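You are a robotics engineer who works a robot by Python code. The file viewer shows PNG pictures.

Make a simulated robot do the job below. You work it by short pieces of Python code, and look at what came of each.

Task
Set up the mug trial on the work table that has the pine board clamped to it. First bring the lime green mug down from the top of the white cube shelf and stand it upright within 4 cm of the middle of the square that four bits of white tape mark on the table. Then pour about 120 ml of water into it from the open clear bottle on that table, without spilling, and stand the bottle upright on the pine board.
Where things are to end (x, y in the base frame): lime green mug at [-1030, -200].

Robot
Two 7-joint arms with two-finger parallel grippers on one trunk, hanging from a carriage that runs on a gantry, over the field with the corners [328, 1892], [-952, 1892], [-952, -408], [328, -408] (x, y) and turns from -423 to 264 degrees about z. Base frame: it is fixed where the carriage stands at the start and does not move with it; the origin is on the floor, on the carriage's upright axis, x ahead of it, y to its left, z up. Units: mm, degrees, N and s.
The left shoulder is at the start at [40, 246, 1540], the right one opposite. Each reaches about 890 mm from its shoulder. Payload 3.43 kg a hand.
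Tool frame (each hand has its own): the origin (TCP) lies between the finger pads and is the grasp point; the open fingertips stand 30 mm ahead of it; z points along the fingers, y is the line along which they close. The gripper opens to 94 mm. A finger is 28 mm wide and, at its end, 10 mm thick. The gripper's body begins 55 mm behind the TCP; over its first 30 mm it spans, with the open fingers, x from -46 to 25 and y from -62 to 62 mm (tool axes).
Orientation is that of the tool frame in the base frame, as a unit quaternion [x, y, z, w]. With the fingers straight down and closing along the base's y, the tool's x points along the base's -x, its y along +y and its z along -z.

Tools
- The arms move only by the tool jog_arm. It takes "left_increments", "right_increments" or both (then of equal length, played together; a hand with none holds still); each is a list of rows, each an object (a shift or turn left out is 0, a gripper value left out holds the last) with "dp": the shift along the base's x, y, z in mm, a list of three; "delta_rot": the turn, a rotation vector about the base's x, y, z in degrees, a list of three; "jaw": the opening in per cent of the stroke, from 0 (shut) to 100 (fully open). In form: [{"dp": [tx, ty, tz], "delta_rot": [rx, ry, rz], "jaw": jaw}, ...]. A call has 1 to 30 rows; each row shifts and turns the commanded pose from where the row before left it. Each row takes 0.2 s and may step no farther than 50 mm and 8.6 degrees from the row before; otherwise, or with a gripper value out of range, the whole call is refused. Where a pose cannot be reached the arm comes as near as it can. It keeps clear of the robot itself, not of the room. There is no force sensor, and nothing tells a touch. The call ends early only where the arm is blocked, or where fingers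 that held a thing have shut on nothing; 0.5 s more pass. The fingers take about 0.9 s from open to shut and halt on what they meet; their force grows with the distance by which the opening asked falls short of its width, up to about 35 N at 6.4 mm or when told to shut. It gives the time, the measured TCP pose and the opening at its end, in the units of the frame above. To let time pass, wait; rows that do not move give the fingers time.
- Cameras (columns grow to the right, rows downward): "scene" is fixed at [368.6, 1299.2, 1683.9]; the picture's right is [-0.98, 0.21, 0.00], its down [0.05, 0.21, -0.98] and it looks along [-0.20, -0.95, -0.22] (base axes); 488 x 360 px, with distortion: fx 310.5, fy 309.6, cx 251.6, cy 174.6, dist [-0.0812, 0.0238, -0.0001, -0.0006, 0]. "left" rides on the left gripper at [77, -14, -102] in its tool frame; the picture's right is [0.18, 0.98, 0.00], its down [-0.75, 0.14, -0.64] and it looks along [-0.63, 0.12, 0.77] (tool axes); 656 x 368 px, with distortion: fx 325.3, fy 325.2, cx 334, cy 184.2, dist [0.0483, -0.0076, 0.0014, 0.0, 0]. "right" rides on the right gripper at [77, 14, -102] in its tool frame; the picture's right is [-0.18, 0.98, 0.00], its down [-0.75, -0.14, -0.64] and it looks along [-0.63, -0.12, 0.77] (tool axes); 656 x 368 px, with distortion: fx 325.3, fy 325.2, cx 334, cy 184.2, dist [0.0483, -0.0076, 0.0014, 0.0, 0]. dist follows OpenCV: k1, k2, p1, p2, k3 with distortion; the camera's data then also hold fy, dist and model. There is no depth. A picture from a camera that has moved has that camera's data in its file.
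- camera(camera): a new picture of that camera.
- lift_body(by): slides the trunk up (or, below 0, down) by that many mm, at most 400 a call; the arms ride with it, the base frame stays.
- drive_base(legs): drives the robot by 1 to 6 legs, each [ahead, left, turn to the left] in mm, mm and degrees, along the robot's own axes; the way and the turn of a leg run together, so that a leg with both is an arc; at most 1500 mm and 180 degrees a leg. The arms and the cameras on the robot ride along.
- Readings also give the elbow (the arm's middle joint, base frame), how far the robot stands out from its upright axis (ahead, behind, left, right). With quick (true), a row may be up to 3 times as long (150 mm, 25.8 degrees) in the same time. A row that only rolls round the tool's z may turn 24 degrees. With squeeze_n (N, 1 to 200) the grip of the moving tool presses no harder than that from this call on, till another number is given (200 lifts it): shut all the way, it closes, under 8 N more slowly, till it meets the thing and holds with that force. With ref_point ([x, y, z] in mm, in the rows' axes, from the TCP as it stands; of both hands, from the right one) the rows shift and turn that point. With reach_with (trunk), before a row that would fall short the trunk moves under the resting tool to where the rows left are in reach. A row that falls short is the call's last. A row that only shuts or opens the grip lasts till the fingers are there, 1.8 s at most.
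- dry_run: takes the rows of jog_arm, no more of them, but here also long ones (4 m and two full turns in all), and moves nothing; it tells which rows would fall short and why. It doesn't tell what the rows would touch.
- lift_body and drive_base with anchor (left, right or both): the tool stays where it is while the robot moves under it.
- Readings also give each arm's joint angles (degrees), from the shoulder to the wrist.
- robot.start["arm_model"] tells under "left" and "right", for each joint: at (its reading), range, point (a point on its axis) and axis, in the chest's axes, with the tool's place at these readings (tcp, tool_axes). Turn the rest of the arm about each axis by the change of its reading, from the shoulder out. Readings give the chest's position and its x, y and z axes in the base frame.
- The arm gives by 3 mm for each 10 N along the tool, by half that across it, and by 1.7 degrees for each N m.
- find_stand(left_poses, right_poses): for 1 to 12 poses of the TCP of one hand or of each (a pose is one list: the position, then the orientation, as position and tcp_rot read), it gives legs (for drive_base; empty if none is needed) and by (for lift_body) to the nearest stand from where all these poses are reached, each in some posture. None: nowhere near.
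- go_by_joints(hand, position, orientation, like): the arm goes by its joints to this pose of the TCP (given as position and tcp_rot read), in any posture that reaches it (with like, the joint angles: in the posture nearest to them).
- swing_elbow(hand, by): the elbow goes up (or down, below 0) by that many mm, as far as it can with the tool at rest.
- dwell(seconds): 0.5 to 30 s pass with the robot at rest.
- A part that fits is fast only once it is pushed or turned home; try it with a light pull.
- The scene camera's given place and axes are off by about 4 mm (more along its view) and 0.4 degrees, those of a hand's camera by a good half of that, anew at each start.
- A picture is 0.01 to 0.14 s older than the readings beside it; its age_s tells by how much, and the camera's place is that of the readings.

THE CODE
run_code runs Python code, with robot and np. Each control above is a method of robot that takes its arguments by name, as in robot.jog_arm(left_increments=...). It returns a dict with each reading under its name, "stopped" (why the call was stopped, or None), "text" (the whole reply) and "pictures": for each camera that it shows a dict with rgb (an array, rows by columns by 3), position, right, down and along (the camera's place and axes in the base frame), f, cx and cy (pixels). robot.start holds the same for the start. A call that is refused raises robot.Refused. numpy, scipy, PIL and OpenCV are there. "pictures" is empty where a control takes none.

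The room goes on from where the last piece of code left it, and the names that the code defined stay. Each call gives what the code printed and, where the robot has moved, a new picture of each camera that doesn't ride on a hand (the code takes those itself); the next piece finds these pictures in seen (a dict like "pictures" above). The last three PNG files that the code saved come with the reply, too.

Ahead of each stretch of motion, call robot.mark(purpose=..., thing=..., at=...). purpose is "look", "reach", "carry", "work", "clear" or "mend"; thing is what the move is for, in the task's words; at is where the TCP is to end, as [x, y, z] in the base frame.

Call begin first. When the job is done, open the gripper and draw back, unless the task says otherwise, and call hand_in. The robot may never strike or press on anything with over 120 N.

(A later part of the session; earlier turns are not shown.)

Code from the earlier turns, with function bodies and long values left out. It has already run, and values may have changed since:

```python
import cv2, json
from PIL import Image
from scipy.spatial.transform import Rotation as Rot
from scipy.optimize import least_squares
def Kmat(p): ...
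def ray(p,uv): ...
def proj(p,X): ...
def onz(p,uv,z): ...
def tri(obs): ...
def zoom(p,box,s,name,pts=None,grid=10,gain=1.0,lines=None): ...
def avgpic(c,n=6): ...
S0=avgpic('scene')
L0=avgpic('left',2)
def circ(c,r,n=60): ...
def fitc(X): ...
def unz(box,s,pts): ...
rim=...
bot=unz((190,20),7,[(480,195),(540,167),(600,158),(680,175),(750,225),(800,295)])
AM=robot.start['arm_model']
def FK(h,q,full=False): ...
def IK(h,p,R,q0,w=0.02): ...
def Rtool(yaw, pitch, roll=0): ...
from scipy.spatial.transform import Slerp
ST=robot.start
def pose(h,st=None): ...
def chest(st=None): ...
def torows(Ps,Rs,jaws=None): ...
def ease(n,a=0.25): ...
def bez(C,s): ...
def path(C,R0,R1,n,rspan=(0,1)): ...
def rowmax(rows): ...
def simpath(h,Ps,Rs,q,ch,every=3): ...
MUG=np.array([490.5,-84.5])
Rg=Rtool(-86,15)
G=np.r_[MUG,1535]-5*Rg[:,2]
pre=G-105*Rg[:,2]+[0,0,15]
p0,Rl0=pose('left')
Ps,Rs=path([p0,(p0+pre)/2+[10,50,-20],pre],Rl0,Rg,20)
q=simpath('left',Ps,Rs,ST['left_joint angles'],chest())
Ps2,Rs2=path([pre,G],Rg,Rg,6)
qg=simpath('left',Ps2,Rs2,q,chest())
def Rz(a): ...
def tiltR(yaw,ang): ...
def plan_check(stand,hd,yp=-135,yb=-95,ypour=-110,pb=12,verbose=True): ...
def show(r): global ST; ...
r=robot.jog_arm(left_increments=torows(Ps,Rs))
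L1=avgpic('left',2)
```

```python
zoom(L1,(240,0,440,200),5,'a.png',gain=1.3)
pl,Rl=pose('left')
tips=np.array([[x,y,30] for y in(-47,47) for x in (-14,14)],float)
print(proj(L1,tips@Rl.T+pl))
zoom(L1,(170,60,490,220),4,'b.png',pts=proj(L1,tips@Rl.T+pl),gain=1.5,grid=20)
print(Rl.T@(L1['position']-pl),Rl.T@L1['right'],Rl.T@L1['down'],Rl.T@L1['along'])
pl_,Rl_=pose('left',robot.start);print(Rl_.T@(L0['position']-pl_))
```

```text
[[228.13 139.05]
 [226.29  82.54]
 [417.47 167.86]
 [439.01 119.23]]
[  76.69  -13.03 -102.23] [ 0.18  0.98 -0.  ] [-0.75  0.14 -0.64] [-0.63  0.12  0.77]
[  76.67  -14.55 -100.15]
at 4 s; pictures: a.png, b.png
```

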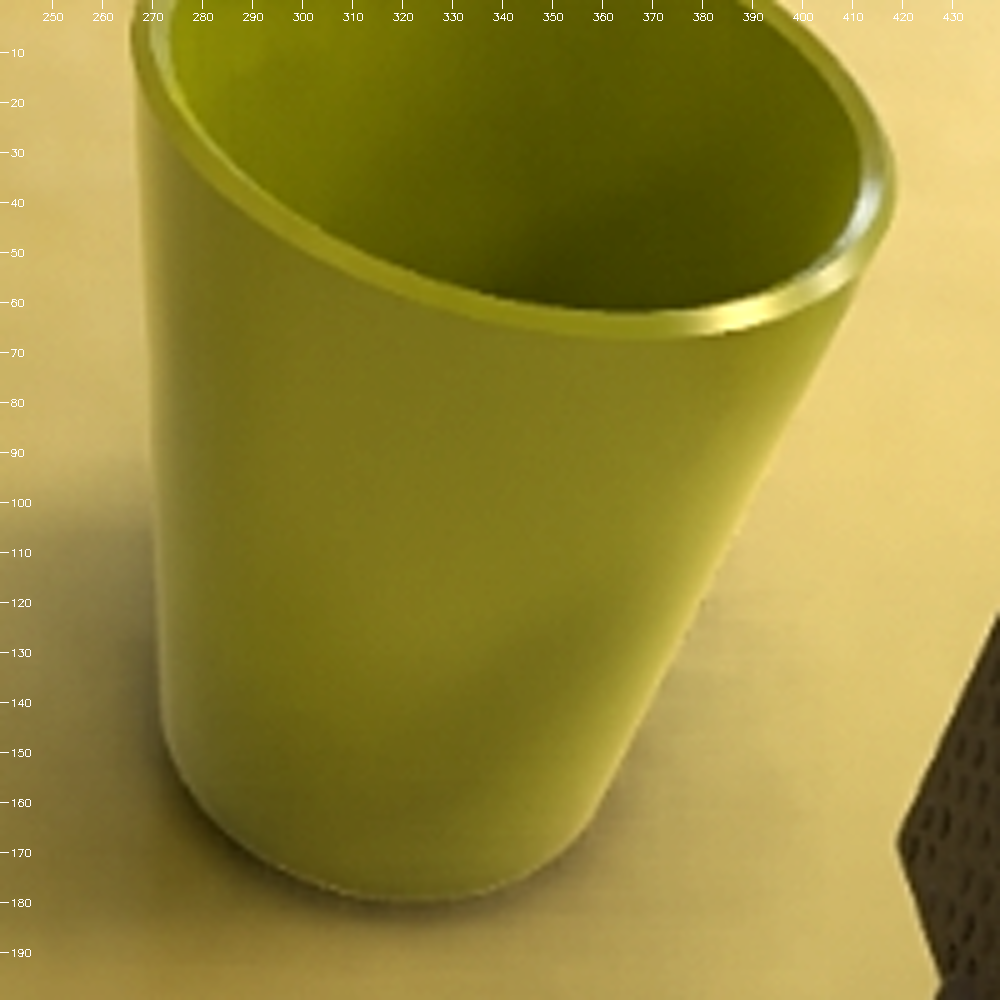

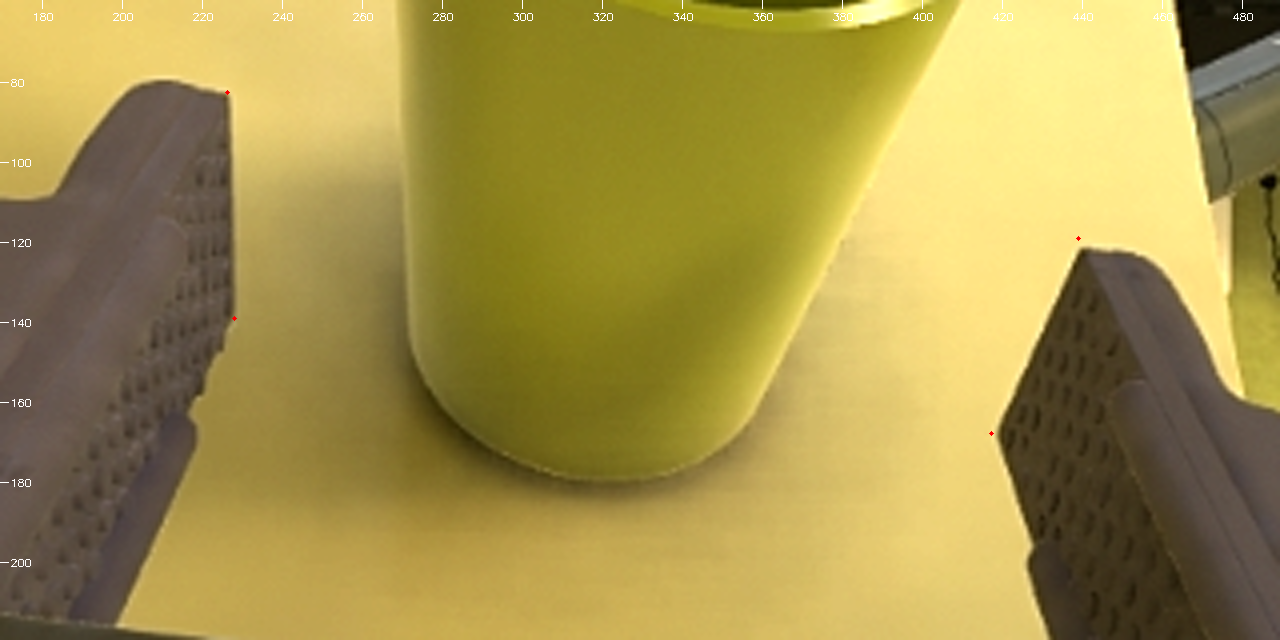

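```python
rim1=unz((240,0),5,[(130,30),(150,110),(220,200),(330,270),(470,320),(620,339),(750,328),(850,278),(896,190),(870,95),(800,15)])
bot1=unz((240,0),5,[(165,745),(200,810),(260,860),(340,893),(420,902),(500,890),(565,850),(600,795)])
rimi1=unz((240,0),5,[(170,30),(210,130),(300,215),(420,272),(550,305),(680,310),(790,280),(850,220),(860,160),(820,75),(750,10)])
rimi0=unz((190,20),7,[(490,391),(600,412),(700,475),(765,570),(785,660),(760,770),(680,843),(550,869),(420,842),(320,775),(300,460),(390,405)])
def fit3(obs,x0):
    def f(x):
        return np.concatenate([np.linalg.norm(onz(p,uv,x[2])[:,:2]-x[:2],axis=1)-x[3] for p,uv in obs])
    s=least_squares(f,x0);return s.x,np.std(s.fun)
print(fit3([(L0,rim),(L1,rim1)],[490,-84,1578,44]))
print(fit3([(L0,rimi0),(L1,rimi1)],[490,-84,1578,40]))
print(fit3([(L0,bot),(L1,bot1)],[490,-84,1470,38]))
for z in [1578,1581,1584]: print(z,fitc(onz(L1,rim1,z)),fitc(onz(L1,rimi1,z)))
for z in [1466,1470,1474]: print(z,fitc(onz(L1,bot1,z)))
```

```text
(array([ 489.14,  -84.13, 1580.97,   43.82]), np.float64(0.5645510596179173))
(array([ 489.35,  -84.66, 1580.85,   39.78]), np.float64(0.4504967862093621))
(array([ 490.02,  -84.93, 1472.14,   38.4 ]), np.float64(0.5390785424264857))
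1578 (array([489.67, -90.45]), np.float64(45.76437023939998), np.float64(0.39797363756239756)) (array([489.44, -90.08]), np.float64(40.69106104495729), np.float64(0.27673179324168373))
1581 (array([489.73, -84.75]), np.float64(44.39962758825943), np.float64(0.38610563644268153)) (array([489.51, -84.39]), np.float64(39.477609920443015), np.float64(0.2684793540785352))
1584 (array([489.8 , -79.05]), np.float64(43.03488493713701), np.float64(0.37423763532304133)) (array([489.58, -78.7 ]), np.float64(38.26415879593972), np.float64(0.26022691491527933))
1466 (array([490.48, -90.25]), np.float64(39.140223060337874), np.float64(0.15906549667855424))
1470 (array([490.5 , -86.66]), np.float64(38.40381246654536), np.float64(0.15607273098374158))
1474 (array([490.53, -83.06]), np.float64(37.66740187274561), np.float64(0.1530799652889428))
at 4 s; pictures: none, as the robot has not moved
```

```python
MUG=np.array([489.7,-84.5]);G=np.r_[MUG,1533]-5*Rg[:,2]
pl,Rl=pose('left');pl=(pl+pre)/2
Ps,Rs=path([pl,G-70*Rg[:,2],G-40*Rg[:,2],G],Rg,Rg,8)
rows=torows(Ps,Rs)+[{'jaw':0}]
r=robot.jog_arm(left_increments=rows);show(r)
L2=avgpic('left',2)
zoom(L2,(0,0,656,368),2,'a.png',grid=50,lines=[proj(L2,circ([*MUG,1581],44))])
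```

```text
stopped: None t 7.2
left [488.9, -79.5, 1533.8] [0.581, -0.54, 0.444, 0.417] gap 87.9 q [120.2, 33.0, -120.6, 108.1, 10.4, 18.1, -73.4] elb [305.5, 409.1, 1675.6]
right [266.3, -378.5, 1000.8] [0.001, 1.0, 0.0, 0.0] gap 94.0 q [-4.7, 64.0, -31.5, 109.2, -63.2, -36.2, 106.7] elb [53.0, -542.6, 1373.1]
chest [-0.6, -0.5, 1540.4] [-0.3, 2.0, -0.4] [-693.0, 88.0] [548.0, 94.0, 486.0, 625.0]
at 7 s; pictures: scene, a.png
```

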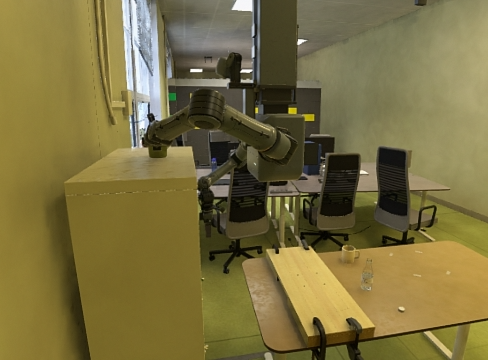

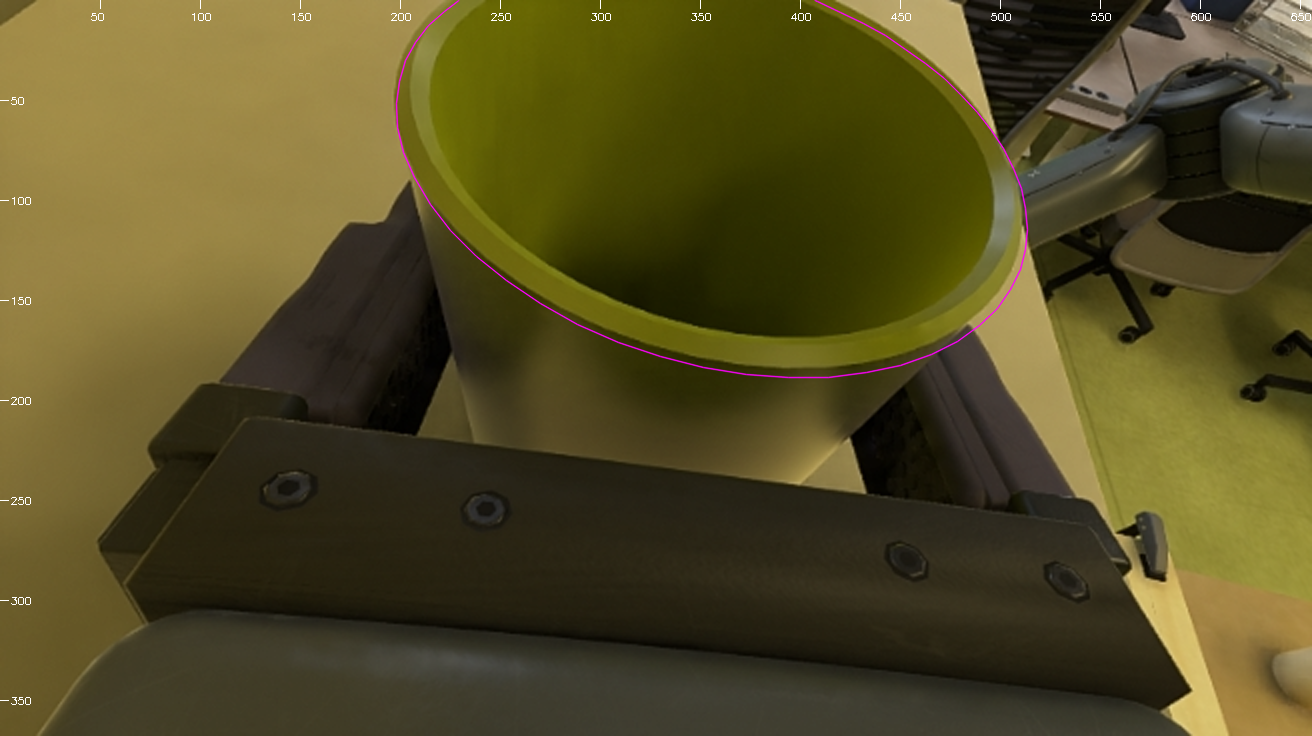

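```python
def tiltto(d,ang): return tiltR(d+90,ang)   # tips the up axis toward compass direction d
def keyposes(yp,yb,ypour,delta,pb,ybd=-90):
    W=[]
    Rp=Rtool(yp,15);pp=np.array([-1030,-200,780.])
    W+=[(pp+[0,0,60],Rp),(pp,Rp),(pp-110*Rp[:,2],Rp)]
    Rb=Rtool(yb,pb);pbt=np.array([-553,-31,780.])
    W+=[(pbt-100*Rb[:,2],Rb),(pbt,Rb)]
    Rq=Rtool(ypour,pb);d=ypour+delta;m=tiltto(d,90)@[0,0,1]
    lip=np.array([-1030,-200,850.])-15*m
    for th in [45,75,105,75,30]:
        T=tiltto(d,th);W.append((lip-T@(np.array([0,0,112])+10*m),T@Rq))
    W+=[(np.array([-700,-30,900.]),Rtool((ypour+ybd)/2,pb)),(np.array([-290,0,835.]),Rtool(ybd,pb))]
    return W
def check(stand,hd,W,verbose=False):
    ch=(np.array(stand,float),Rz(hd)); c0,A0=chest()
    to0=lambda p,R:(A0@ch[1].T@(p-ch[0])+c0,A0@ch[1].T@R)
    W0=[pose('left')]+[to0(*w) for w in W]
    if verbose: simpath('left',[w[0] for w in W],[w[1] for w in W],[50,20,-70,70,0,-20,-100],ch,1)
    return robot.dry_run(left_increments=torows([w[0] for w in W0],[w[1] for w in W0]))['text'][:150]
for stand,hd in [([-780,400,1140],-90),([-820,380,1100],-90),([-720,420,1120],-105),([-850,420,1100],-90)]:
    for ypour,delta in [(-140,0),(-140,45),(-150,60),(-155,90)]:
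        print(stand,hd,ypour,delta,check(stand,hd,keyposes(-135,-105,ypour,delta,10)))
```

```text
[-780, 400, 1140] -90 -140 0 left hand would fall short: row 8, 9 (row 8: joint 2, 5 at its end (1 is at the shoulder); short by 54.0 mm and 27.0 degrees; another posture of the a
[-780, 400, 1140] -90 -140 45 every row is in reach
[-780, 400, 1140] -90 -150 60 every row is in reach
[-780, 400, 1140] -90 -155 90 every row is in reach
[-820, 380, 1100] -90 -140 0 left hand would fall short: row 8, 9, 11, 12 (row 8: joint 2, 5 at its end (1 is at the shoulder); short by 35.0 mm and 18.0 degrees; another posture 
[-820, 380, 1100] -90 -140 45 left hand would fall short: row 11, 12 (row 11: joint 4, 5 at its end (1 is at the shoulder); short by 9.0 mm and 1.0 degrees; another posture of the 
[-820, 380, 1100] -90 -150 60 left hand would fall short: row 11, 12 (row 11: joint 4 at its end (1 is at the shoulder); short by 10.0 mm and 1.0 degrees; another posture of the ar
[-820, 380, 1100] -90 -155 90 left hand would fall short: row 11, 12 (row 11: joint 4 at its end (1 is at the shoulder); short by 7.0 mm and 1.0 degrees; another posture of the arm
[-720, 420, 1120] -105 -140 0 left hand would fall short: row 7, 8, 9, 10, 11, 12 (row 7: the arm would meet the robot's body; short by 29.0 mm and 15.0 degrees; another posture of
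[-720, 420, 1120] -105 -140 45 left hand would fall short: row 11, 12 (row 11: joint 5, 7 at its end (1 is at the shoulder); short by 23.0 mm and 3.0 degrees; another posture of the
[-720, 420, 1120] -105 -150 60 left hand would fall short: row 12 (row 12: joint 4, 5 at its end (1 is at the shoulder); short by 347.0 mm and 25.0 degrees; another posture of the a
[-720, 420, 1120] -105 -155 90 left hand would fall short: row 12 (row 12: joint 4, 5 at its end (1 is at the shoulder); short by 336.0 mm and 26.0 degrees; another posture of the a
[-850, 420, 1100] -90 -140 0 left hand would fall short: row 8, 9 (row 8: joint 2 at its end (1 is at the shoulder); short by 37.0 mm and 19.0 degrees; another posture of the arm 
[-850, 420, 1100] -90 -140 45 every row is in reach
[-850, 420, 1100] -90 -150 60 every row is in reach
[-850, 420, 1100] -90 -155 90 every row is in reach
at 7 s; pictures: scene
```

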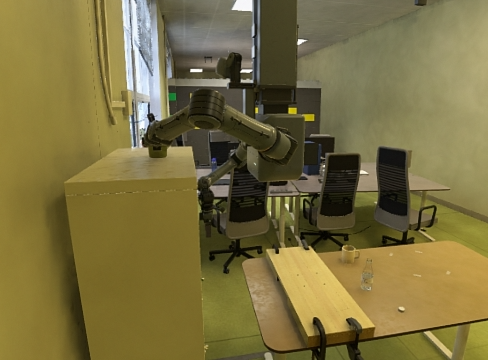

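```python
def IKm(h,p,R,q0):
    rg=np.array(AM[h]['range']);q0=np.clip(q0,rg[:,0]+.1,rg[:,1]-.1)
    lo=rg[:,0].copy();lo[3]=25
    def f(q):
        T,Rt=FK(h,q);m=np.minimum(q-lo,rg[:,1]-q)
        return np.r_[T-p,300*Rot.from_matrix(Rt@R.T).as_rotvec(),3*np.exp(-m/25)]
    s=least_squares(f,q0,bounds=(rg[:,0],rg[:,1]),max_nfev=150)
    return s.x,np.linalg.norm(s.fun[:6]),np.minimum(s.x-lo,rg[:,1]-s.x).min()
def margins(h,stand,hd,W,q,verbose=False):
    c=np.array(stand,float);A=Rz(hd);out=[]
    for p,R in W:
        q,e,m=IKm(h,A.T@(p-c),A.T@R,np.array(q,float));out.append(m if e<2 else -e)
        if verbose:
            pts=FK(h,q,True)[2]@A.T+c;print(p.round(),q.round(),'%.1f'%e,pts[3].round(),pts[4].round())
    return np.round(out)
for stand,hd in [([-780,400,1140],-90),([-830,430,1100],-90),([-870,380,1110],-80),([-900,350,1110],-70),([-800,450,1100],-90)]:
    for ypour,delta in [(-140,45),(-150,70),(-150,90)]:
        print(stand,hd,ypour,delta,margins('left',stand,hd,keyposes(-130,-105,ypour,delta,10),[50,20,-70,70,0,-20,-100]))
```

```text
[-780, 400, 1140] -90 -140 45 [20. 16. 34. 12. 23. 25. 21. 13. 21. 25.  8. 22.]
[-780, 400, 1140] -90 -150 70 [20. 16. 34. 12. 23. 25. 26. 26. 26. 23.  8. 22.]
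[-780, 400, 1140] -90 -150 90 [20. 16. 34. 12. 23. 17. 19. 21. 19. 16.  8. 22.]
[-830, 430, 1100] -90 -140 45 [28. 25. 42. 10. 21. 33. 28. 19. 28. 33.  5. 31.]
[-830, 430, 1100] -90 -150 70 [28. 25. 42. 10. 21. 33. 34. 33. 34. 31.  6. 31.]
[-830, 430, 1100] -90 -150 90 [28. 25. 42. 10. 21. 26. 28. 29. 28. 26.  6. 31.]
[-870, 380, 1110] -80 -140 45 [25. 23. 40. 13. 23. 30. 25. 16. 25. 30.  5. 36.]
[-870, 380, 1110] -80 -150 70 [25. 23. 40. 13. 23. 30. 30. 29. 30. 29.  6. 36.]
[-870, 380, 1110] -80 -150 90 [25. 23. 40. 13. 23. 25. 26. 27. 26. 24.  6. 36.]
[-900, 350, 1110] -70 -140 45 [21. 20. 37. 17. 27. 25. 19. 10. 19. 26.  7. 42.]
[-900, 350, 1110] -70 -150 70 [21. 20. 37. 17. 27. 26. 25. 24. 25. 25.  8. 42.]
[-900, 350, 1110] -70 -150 90 [21. 20. 37. 17. 27. 21. 23. 23. 23. 21.  8. 42.]
[-800, 450, 1100] -90 -140 45 [21. 18. 37. 10. 22. 26. 21. 11. 21. 26.  9. 28.]
[-800, 450, 1100] -90 -150 70 [21. 18. 37. 10. 22. 26. 27. 26. 27. 24. 10. 28.]
[-800, 450, 1100] -90 -150 90 [21. 18. 37. 10. 22. 19. 21. 23. 21. 18. 10. 28.]
at 7 s; pictures: none, as the robot has not moved
```

```python
CR=np.array([77,14,-102.]);AXR=np.array([[-0.184,0.983,0],[-0.753,-0.1415,-0.6425],[-0.6316,-0.1176,0.7663]])
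def viewpose(R,uv,dist,target):
    d=R@(AXR.T@np.array([(uv[0]-334)/325.3,(uv[1]-184.2)/325.3,1]));d/=np.linalg.norm(d)
    cam=np.array(target)-dist*d
    return cam-R@CR,cam,np.degrees([np.arctan2(-d[1],-d[0]),np.arcsin(-d[2])])
tgt=[-1030,-200,827]
for stand,hd in [([-860,390,1140],-88),([-840,400,1140],-92)]:
    W=keyposes(-130,-105,-150,75,10);W[-2]=(np.array([-700,-130,880.]),W[-2][1])
    print(stand,hd,margins('left',stand,hd,W,[50,20,-70,70,0,-20,-100]),check(stand,hd,W))
    for R,nm in [(Rtool(175,90),'down'),(Rtool(185,92),'down2'),(Rtool(-20,25),'up')]:
        p,cam,ang=viewpose(R,(325,115),320,tgt)
        c0,A0=chest();A=Rz(hd+0.4);pr,Rr=pose('right')
        t=robot.dry_run(right_increments=torows([pr,A.T@(p-stand)+c0],[Rr,A.T@R]))['text'][:130]
        print(nm,p,cam,ang,margins('right',stand,hd,[(p,R)],[40,60,-30,60,-63,-36,40 if nm!='up' else -130],True),t)
def leg_for(start,end):
    th=np.radians(end[2]-start[2]);ch=Rz(-start[2])[:2,:2]@(np.array(end[:2],float)-start[:2])
    k=1 if abs(th)<1e-6 else (th/2)/np.sin(th/2)
    v=Rz(-np.degrees(th)/2)[:2,:2]@ch*k
    return [float(v[0]),float(v[1]),float(np.degrees(th))]
leg=leg_for([0,0,0],[-850,395,-90]);print(leg)
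xy=np.zeros(2);N=100
for i in range(N+1):
    A=Rz(leg[2]*i/N)[:2,:2]
    if i%10==0 or i<4: print(i,xy.round(),[(xy+A@np.array(v)).round().tolist() for v in [(490,-84),(312,-316),(305,409),(53,-625)]])
    xy=xy+Rz(leg[2]*(i+.5)/N)[:2,:2]@np.array(leg[:2])/N
```

```text
[-860, 390, 1140] -88 [32. 29. 44. 17. 25. 35. 36. 37. 36. 33. 23. 27.] every row is in reach
[-1097.  -172.  1008.] [ 129.   29. -132.   87.  -71.   35.   58.] 0.0 [-1239.    85.  1319.] [-1070.  -136.  1262.]
down [-1096.74  -172.19  1007.53] [-1172.22  -151.53  1109.53] [161.18  61.99] [13.] every row is in reach
[-1107.  -185.  1005.] [ 128.   30. -132.   84.  -71.   36.   45.] 0.0 [-1243.    82.  1311.] [-1086.  -150.  1259.]
down2 [-1106.79  -184.75  1005.02] [-1188.21  -177.82  1104.27] [172.02  60.05] [13.] every row is in reach
[-1164.  -175.   966.] [  81.   75.  -87.   94.  -32.   42. -119.] 0.0 [-1420.   216.  1123.] [-1350.   -59.  1094.]
up [-1163.87  -174.57   965.75] [-1224.95  -167.24  1078.64] [170.46  51.85] [50.] right hand would fall short: row 1 (row 1: joint 5, 7 at its end (1 is at the shoulder); short by 162.0 mm and 43.0 degrees; anoth
[-840, 400, 1140] -92 [33. 29. 45. 15. 24. 36. 38. 39. 38. 34. 22. 22.] every row is in reach
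[-1097.  -172.  1008.] [ 127.   23. -133.   79.  -71.   38.   53.] 0.0 [-1208.   103.  1315.] [-1065.  -137.  1259.]
down [-1096.74  -172.19  1007.53] [-1172.22  -151.53  1109.53] [161.18  61.99] [13.] every row is in reach
[-1107.  -185.  1005.] [ 125.   23. -133.   75.  -71.   39.   40.] 0.0 [-1209.    98.  1306.] [-1080.  -151.  1257.]
down2 [-1106.79  -184.75  1005.02] [-1188.21  -177.82  1104.27] [172.02  60.05] [13.] every row is in reach
[-1164.  -175.   966.] [  87.   67.  -94.   86.  -32.   46. -121.] 0.0 [-1394.   221.  1129.] [-1344.   -57.  1095.]
up [-1163.87  -174.57   965.75] [-1224.95  -167.24  1078.64] [170.46  51.85] [51.] right hand would fall short: row 1 (row 1: joint 5, 7 at its end (1 is at the shoulder); short by 161.0 mm and 39.0 degrees; anoth
[-977.8207134298231, -357.35616434583903, -90.0]
0 [0. 0.] [[490.0, -84.0], [312.0, -316.0], [305.0, 409.0], [53.0, -625.0]]
1 [-10.  -3.] [[479.0, -95.0], [297.0, -324.0], [302.0, 401.0], [33.0, -629.0]]
2 [-20.  -7.] [[467.0, -106.0], [282.0, -332.0], [298.0, 392.0], [14.0, -633.0]]
3 [-30. -10.] [[456.0, -117.0], [267.0, -340.0], [294.0, 384.0], [-6.0, -637.0]]
10 [-100.  -28.] [[371.0, -188.0], [159.0, -389.0], [265.0, 328.0], [-146.0, -654.0]]
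20 [-203.  -40.] [[237.0, -271.0], [-4.0, -437.0], [213.0, 255.0], [-346.0, -651.0]]
30 [-307.  -35.] [[91.0, -333.0], [-173.0, -459.0], [150.0, 191.0], [-544.0, -616.0]]
40 [-409.  -15.] [[-62.0, -371.0], [-343.0, -454.0], [78.0, 137.0], [-734.0, -552.0]]
50 [-507.   21.] [[-220.0, -384.0], [-510.0, -423.0], [-2.0, 95.0], [-911.0, -458.0]]
60 [-597.   73.] [[-377.0, -373.0], [-670.0, -366.0], [-87.0, 66.0], [-1072.0, -338.0]]
70 [-679.  137.] [[-531.0, -338.0], [-819.0, -284.0], [-176.0, 51.0], [-1212.0, -194.0]]
80 [-749.  214.] [[-678.0, -278.0], [-953.0, -181.0], [-266.0, 50.0], [-1327.0, -30.0]]
90 [-807.  300.] [[-813.0, -197.0], [-1070.0, -57.0], [-355.0, 63.0], [-1416.0, 150.0]]
100 [-850.  395.] [[-934.0, -95.0], [-1166.0, 83.0], [-441.0, 90.0], [-1475.0, 342.0]]
at 7 s; pictures: scene
```

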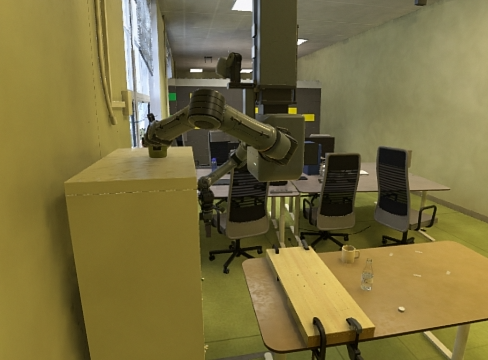

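```python
robot.mark(purpose='carry',thing='lime green mug',at=[-1027,-196,780])
r=robot.jog_arm(left_increments=[{'dp':[0,0,6]},{'dp':[0,0,14]},{'dp':[0,0,17]},{'dp':[0,0,8]}]);show(r)
L3=avgpic('left',2)
zoom(L3,(0,0,656,368),2,'a.png',grid=50,lines=[proj(L2,circ([*MUG,1581],44))])
```

```text
stopped: None t 9.0
left [490.7, -79.9, 1579.2] [0.58, -0.54, 0.447, 0.416] gap 89.5 q [124.5, 33.2, -118.6, 106.8, 8.9, 20.5, -68.7] elb [295.5, 408.5, 1696.1]
right [266.7, -378.6, 1000.9] [0.001, 1.0, 0.0, 0.0] gap 94.0 q [-4.7, 64.0, -31.5, 109.3, -63.3, -36.2, 106.8] elb [52.5, -543.0, 1374.5]
chest [0.4, -0.9, 1538.8] [-0.3, 2.0, -0.4] [-693.0, 88.0] [549.0, 94.0, 486.0, 625.0]
at 9 s; pictures: scene, a.png
```

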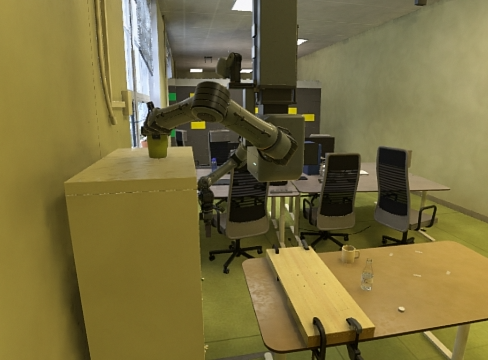

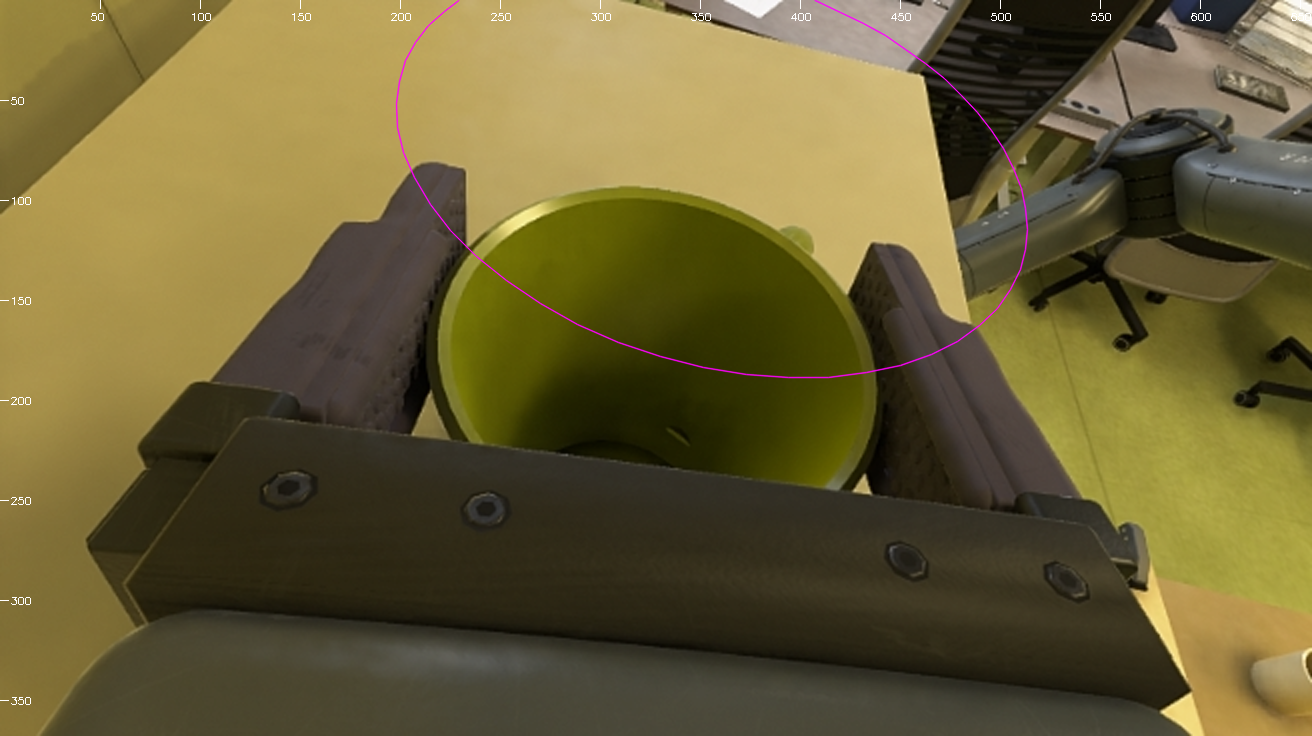

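```python
print(r['text'])
zoom(L3,(170,60,490,270),4,'a.png',grid=20,gain=1.6,lines=[proj(L3,circ([*MUG,1581],44)),proj(L3,circ([*MUG,1581],39.6))])
S1=avgpic('scene');zoom(S1,(125,95,205,175),11,'b.png',gain=1.5)
zoom(L2,(130,0,560,270),3,'c.png',grid=20,gain=2.2,lines=[proj(L2,circ([*MUG,1547],42.3))])
```

```text
time_s: 9.0
left_position: [490.7, -79.9, 1579.2]
left_tcp_rot: [0.58, -0.54, 0.447, 0.416]
left_finger_gap: 89.5
left_joint angles: [124.5, 33.2, -118.6, 106.8, 8.9, 20.5, -68.7]
left_elbow: [295.5, 408.5, 1696.1]
right_position: [266.7, -378.6, 1000.9]
right_tcp_rot: [0.001, 1.0, 0.0, 0.0]
right_finger_gap: 94.0
right_joint angles: [-4.7, 64.0, -31.5, 109.3, -63.3, -36.2, 106.8]
right_elbow: [52.5, -543.0, 1374.5]
left joints allow a turn about the tool's z of: [110.0, -260.0]
trunk travel left (down, up): [-693.0, 88.0]
robot x, y, heading: [-0.3, 2.0, -0.4]
stands out: [549.0, 94.0, 486.0, 625.0]
chest position: [0.4, -0.9, 1538.8]
chest axes: [[1.0, 0.0, 0.0003], [0.0, 1.0, -0.0001], [-0.0003, 0.0001, 1.0]]
at 9 s; pictures: a.png, b.png, c.png
```

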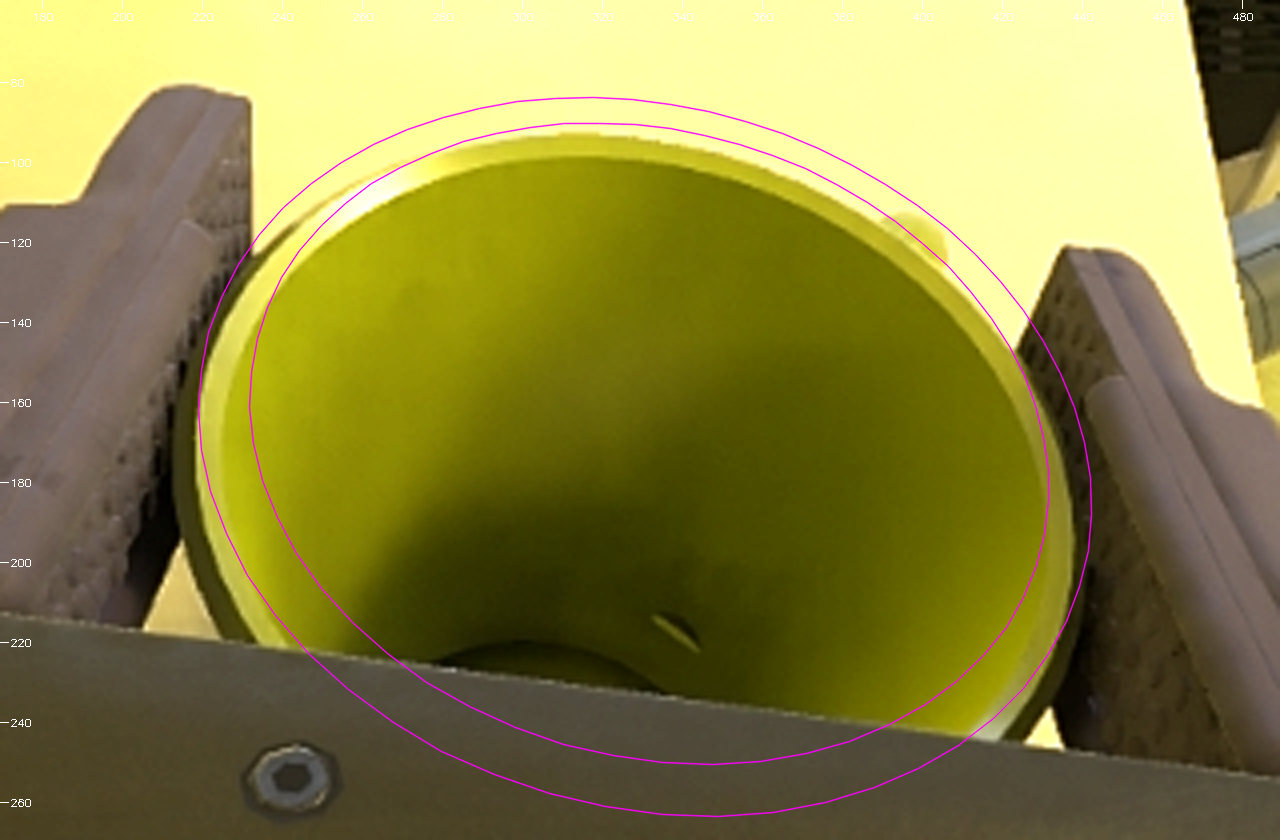

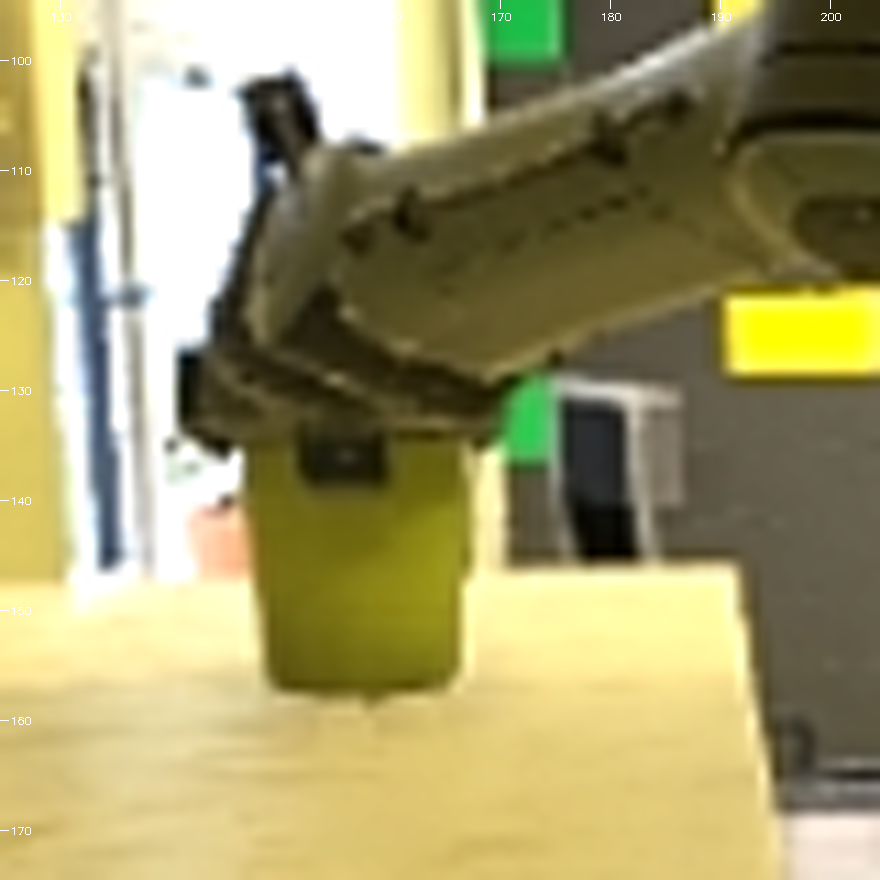

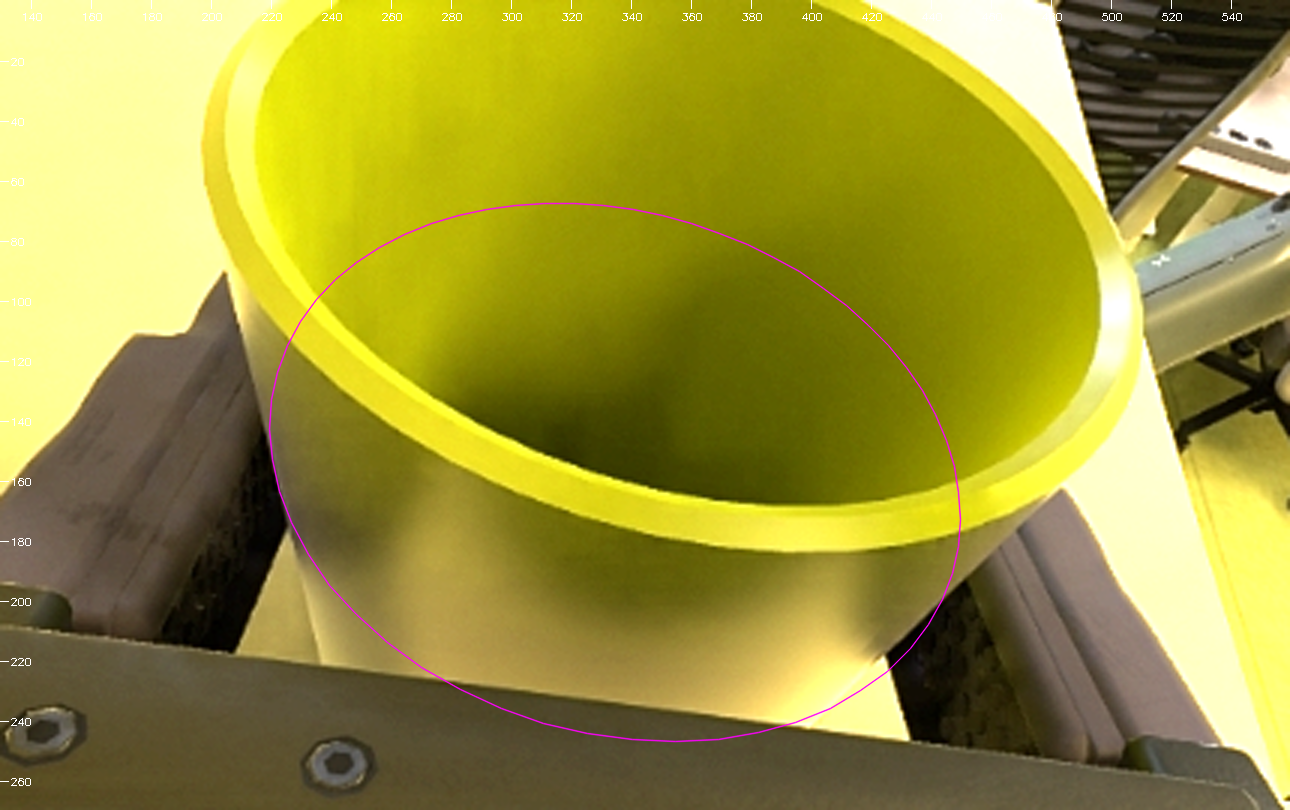

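```python
rimi3=unz((170,60),4,[(225,420),(245,330),(300,255),(380,200),(480,166),(590,156),(700,168),(800,200),(900,260),(980,345),(1035,440),(1052,540),(1030,650),(970,730),(275,635),(235,540)])
rimi2=unz((130,0),3,[(300,10),(262,90),(256,170),(290,270),(380,370),(500,443),(640,488),(800,505),(950,483),(1050,420),(1100,310),(1075,205),(1000,110),(900,35)])
for nm,p,u in [('L1',L1,rimi1),('L2',L2,rimi2),('L3',L3,rimi3)]:
    for z in [1578,1581,1584]: print(nm,z,fitc(onz(p,u,z)))
    def f(x):
        n=np.array([x[3],x[4],1]);n/=np.linalg.norm(n);d=ray(p,u);t=((x[:3]-p['position'])@n)/(d@n)
        return np.linalg.norm(p['position']+t[:,None]*d-x[:3],axis=1)-39.6
    s=least_squares(f,[490,-84,1581,0,0]);print(' free',s.x[:3],np.degrees(s.x[3:]),np.std(s.fun))
a=np.hstack([S0['rgb'][135:170,138:180],S1['rgb'][135:170,138:180]])
Image.fromarray(cv2.resize(a,None,fx=16,fy=16,interpolation=cv2.INTER_CUBIC)).save('a.png')
for i in range(3):
    rr=robot.camera(camera='left');print(rr['text'][:200].replace('\n',' | '))
zoom(rr['pictures']['left'],(0,0,656,368),2,'b.png',grid=50)
```

```text
L1 1578 (array([489.44, -90.08]), np.float64(40.69106104495729), np.float64(0.27673179324168373))
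L1 1581 (array([489.51, -84.39]), np.float64(39.477609920443015), np.float64(0.2684793540785352))
L1 1584 (array([489.58, -78.7 ]), np.float64(38.26415879593972), np.float64(0.26022691491527933))
 free [ 489.7   -83.87 1581.57] [-0.91  0.11] 0.12612340614296283
L2 1578 (array([490.09, -91.72]), np.float64(43.286253637149414), np.float64(0.5590438928636271))
L2 1581 (array([490.55, -86.87]), np.float64(40.9878684883768), np.float64(0.5293601463393607))
L2 1584 (array([491.01, -82.03]), np.float64(38.68948333961026), np.float64(0.4996763998150664))
 free [ 490.75  -84.75 1582.24] [-0.33  1.35] 0.2984817339365834
L3 1578 (array([489.95, -80.77]), np.float64(41.21824521595823), np.float64(0.24750572653443928))
L3 1581 (array([490.2 , -78.37]), np.float64(39.99756668044502), np.float64(0.2401758432214757))
L3 1584 (array([490.45, -75.97]), np.float64(38.77688814492262), np.float64(0.23284595990851487))
 free [ 490.28  -77.63 1582.16] [-0.05 -0.41] 0.2295411946776409
taken
taken
taken
at 9 s; pictures: a.png, b.png
```

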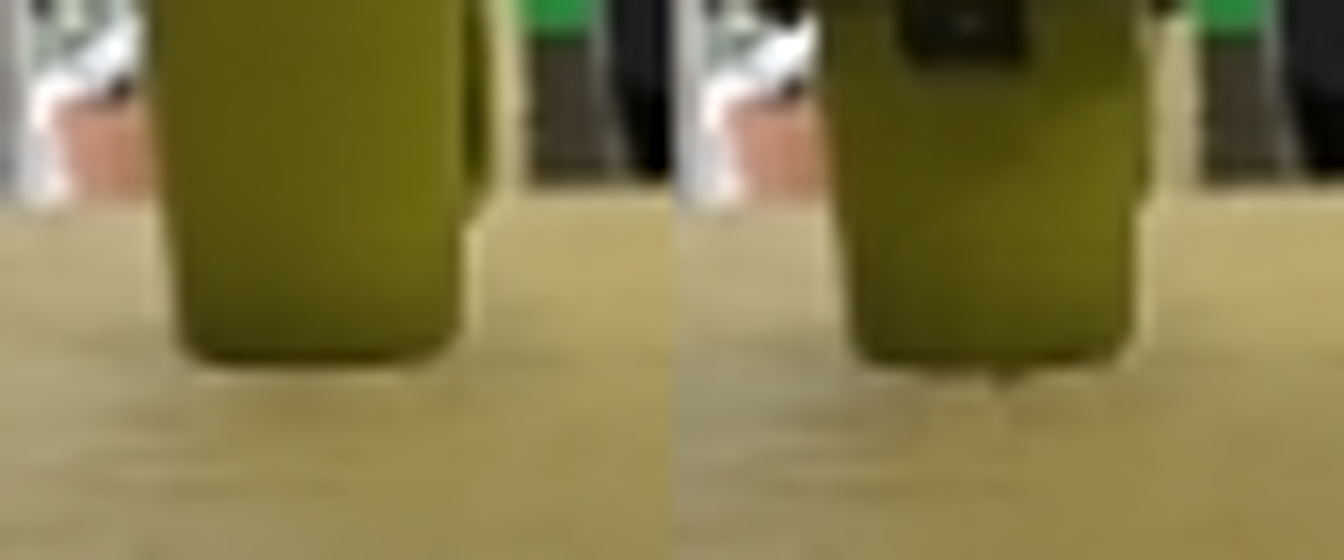

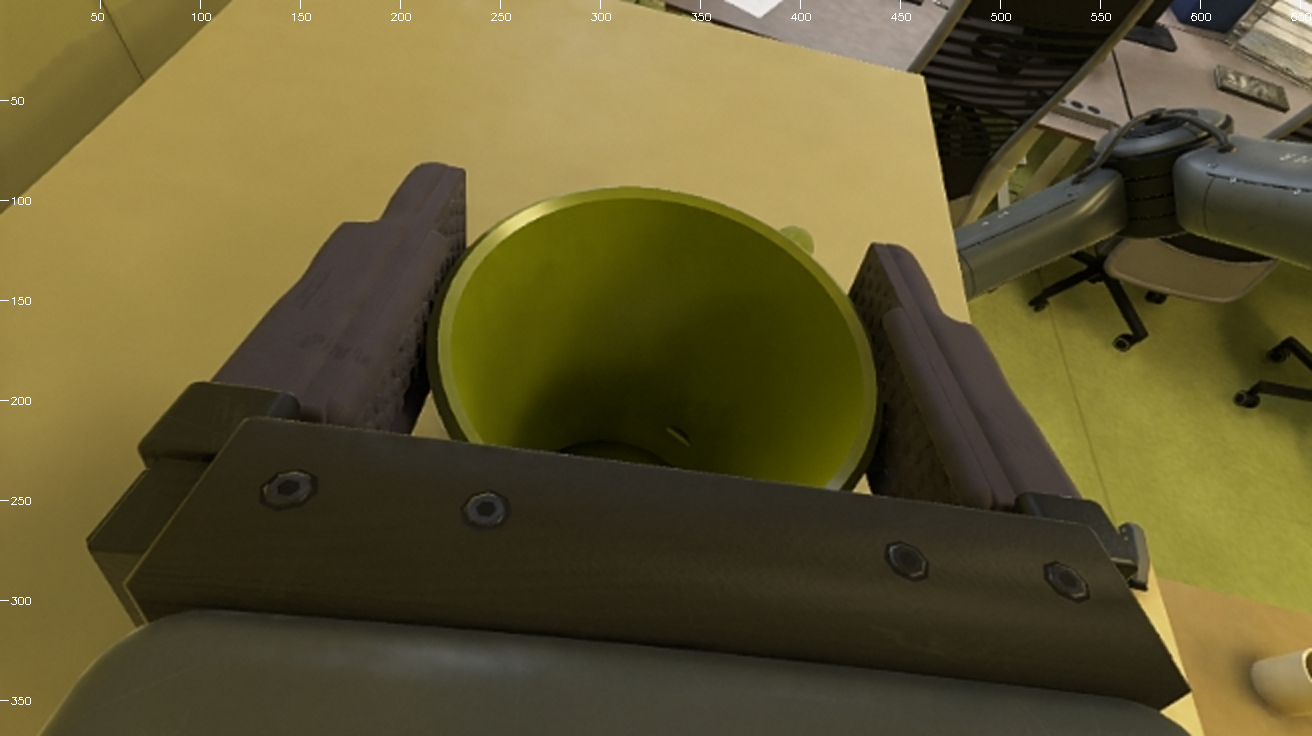

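```python
MUG=np.array([490.0,-78.3]);G2=np.r_[MUG,1537]-6*Rg[:,2]
robot.mark(purpose='mend',thing='lime green mug',at=[float(x) for x in G2])
r=robot.jog_arm(left_increments=[{'jaw':100}]);show(r)
L4=avgpic('left',2)
zoom(L4,(170,60,490,270),4,'a.png',grid=20,gain=1.3,lines=[proj(L4,circ([*MUG,1581],39.9))])
```

```text
stopped: None t 9.8
left [488.8, -80.5, 1578.7] [0.58, -0.54, 0.446, 0.416] gap 94.0 q [124.4, 33.1, -118.7, 106.8, 8.8, 20.5, -68.7] elb [295.5, 408.5, 1696.1]
right [266.4, -378.4, 1000.8] [0.001, 1.0, 0.0, 0.0] gap 94.0 q [-4.7, 64.0, -31.4, 109.3, -63.3, -36.2, 106.9] elb [52.5, -543.0, 1374.5]
chest [0.2, -0.9, 1538.7] [-0.3, 2.0, -0.4] [-693.0, 88.0] [551.0, 94.0, 486.0, 625.0]
at 10 s; pictures: scene, a.png
```

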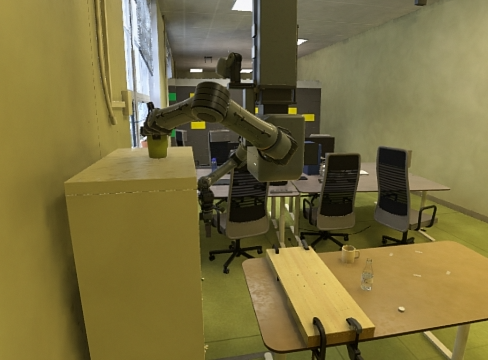

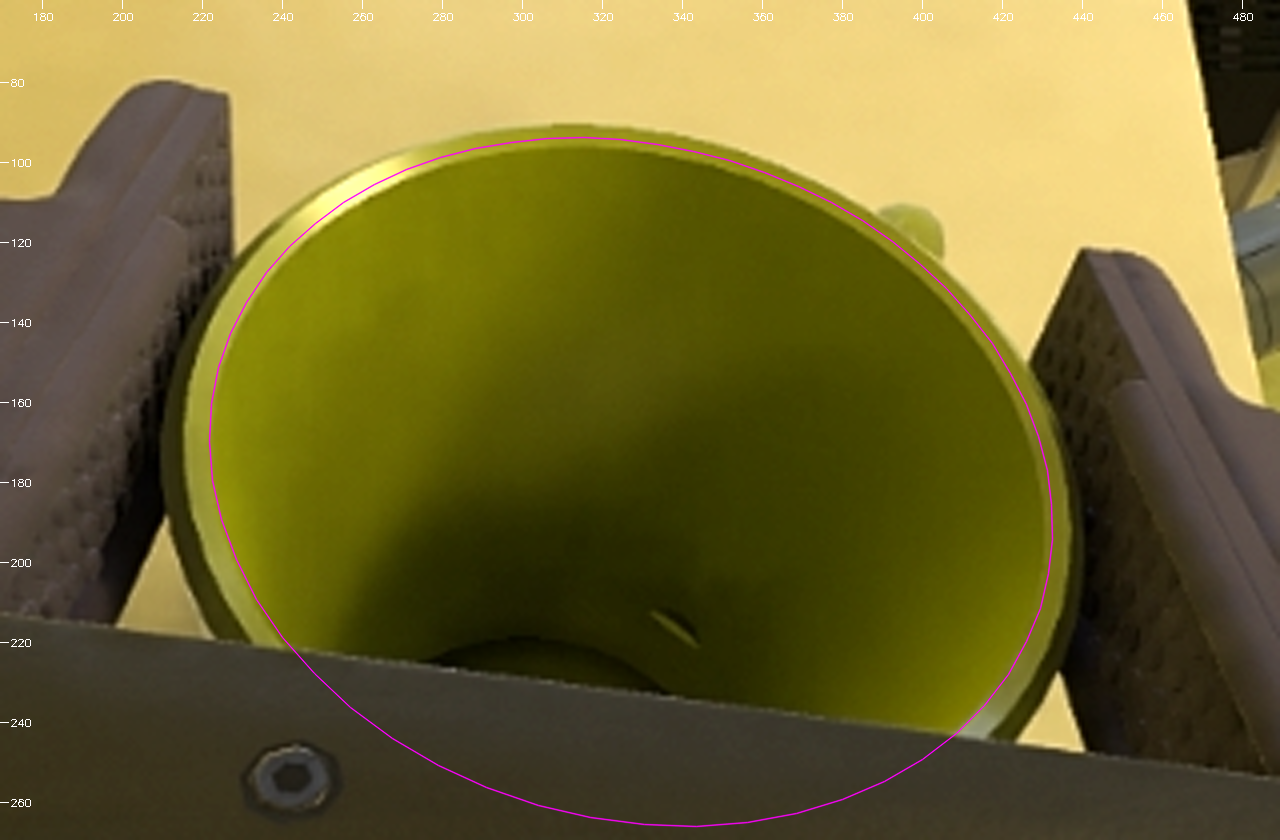

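```python
rimi4=unz((170,60),4,[(216,420),(240,315),(300,243),(380,190),(480,156),(590,146),(700,160),(800,192),(900,252),(985,340),(1038,440),(1052,540),(1030,650),(970,730),(268,635),(228,540)])
out4=unz((170,60),4,[(162,440),(175,350),(210,285),(175,545),(210,625),(1083,560),(1070,650),(1030,725),(1070,455),(1035,365)])
for z in [1579,1581,1583]: print(z,fitc(onz(L4,rimi4,z)),fitc(onz(L4,out4,z-2)))
CL=np.array([76.7,-13.3,-102.2]);pl,Rl=pose('left')
print('tcp from cam',L4['position']-Rl@CL,pl)
c=fitc(onz(L4,rimi4,1582))[0];print('mug in tool',Rl.T@(np.r_[c,1582]-L4['position'])+CL)
# side silhouettes of the mug in the earlier views -> radius against height
def silr(p,uv,c):
    d=ray(p,uv);o=p['position'];t=((c-o[:2])@d[:,:2].T)/(d[:,:2]**2).sum(1);X=o+t[:,None]*d
    return np.c_[X[:,2],np.linalg.norm(X[:,:2]-c,axis=1)]
c1=np.array([489.7,-84.5])
print(silr(L1,unz((240,0),5,[(134,100),(142,250),(149,400),(155,550),(161,700)]),c1).T)
print(silr(L1,unz((240,0),5,[(870,255),(805,390),(735,530),(665,670),(610,780)]),c1).T)
```

```text
1579 (array([489.58, -78.88]), np.float64(40.5824845574602), np.float64(0.2139302763825365)) (array([489.92, -80.96]), np.float64(45.28830702178896), np.float64(0.21541866453100225))
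1581 (array([489.75, -77.26]), np.float64(39.75511484170871), np.float64(0.2095688028579221)) (array([490.08, -79.33]), np.float64(44.38344574263402), np.float64(0.2111145953095938))
1583 (array([489.92, -75.65]), np.float64(38.92774512596346), np.float64(0.20520732933330196)) (array([490.24, -77.7 ]), np.float64(43.47858446347511), np.float64(0.20681052608819359))
tcp from cam [ 490.04  -79.5  1576.8 ] [ 488.8  -80.5 1578.7]
mug in tool [ 4.24 -0.01 -4.29]
[[1574.23 1555.68 1533.53 1506.69 1473.57]
 [  43.52   42.52   41.42   40.21   38.68]]
[[1577.29 1558.27 1534.44 1505.3  1477.5 ]
 [  43.24   42.38   40.98   39.26   37.62]]
at 10 s; pictures: none, as the robot has not moved
```

```python
Ps,Rs=path([[0,0,0],[-0.6,8.3,-41]],Rg,Rg,4)
r=robot.jog_arm(left_increments=torows(Ps,Rs)+[{'jaw':0},{'jaw':0},{'jaw':0}]);show(r)
L5=avgpic('left',2)
zoom(L5,(0,0,656,368),2,'a.png',grid=50,lines=[proj(L5,circ([489.8,-77.5,1581],39.7))])
```

```text
stopped: None t 12.1
left [489.1, -72.1, 1537.4] [0.581, -0.539, 0.445, 0.417] gap 87.0 q [120.9, 34.4, -120.6, 108.7, 10.0, 18.8, -73.4] elb [300.1, 414.3, 1679.2]
right [266.3, -378.4, 1000.7] [0.001, 1.0, 0.0, 0.0] gap 94.0 q [-4.7, 64.0, -31.5, 109.3, -63.3, -36.2, 106.9] elb [52.5, -543.0, 1374.5]
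chest [0.2, -0.9, 1538.7] [-0.3, 2.0, -0.4] [-693.0, 88.0] [547.0, 94.0, 494.0, 625.0]
at 12 s; pictures: scene, a.png
```

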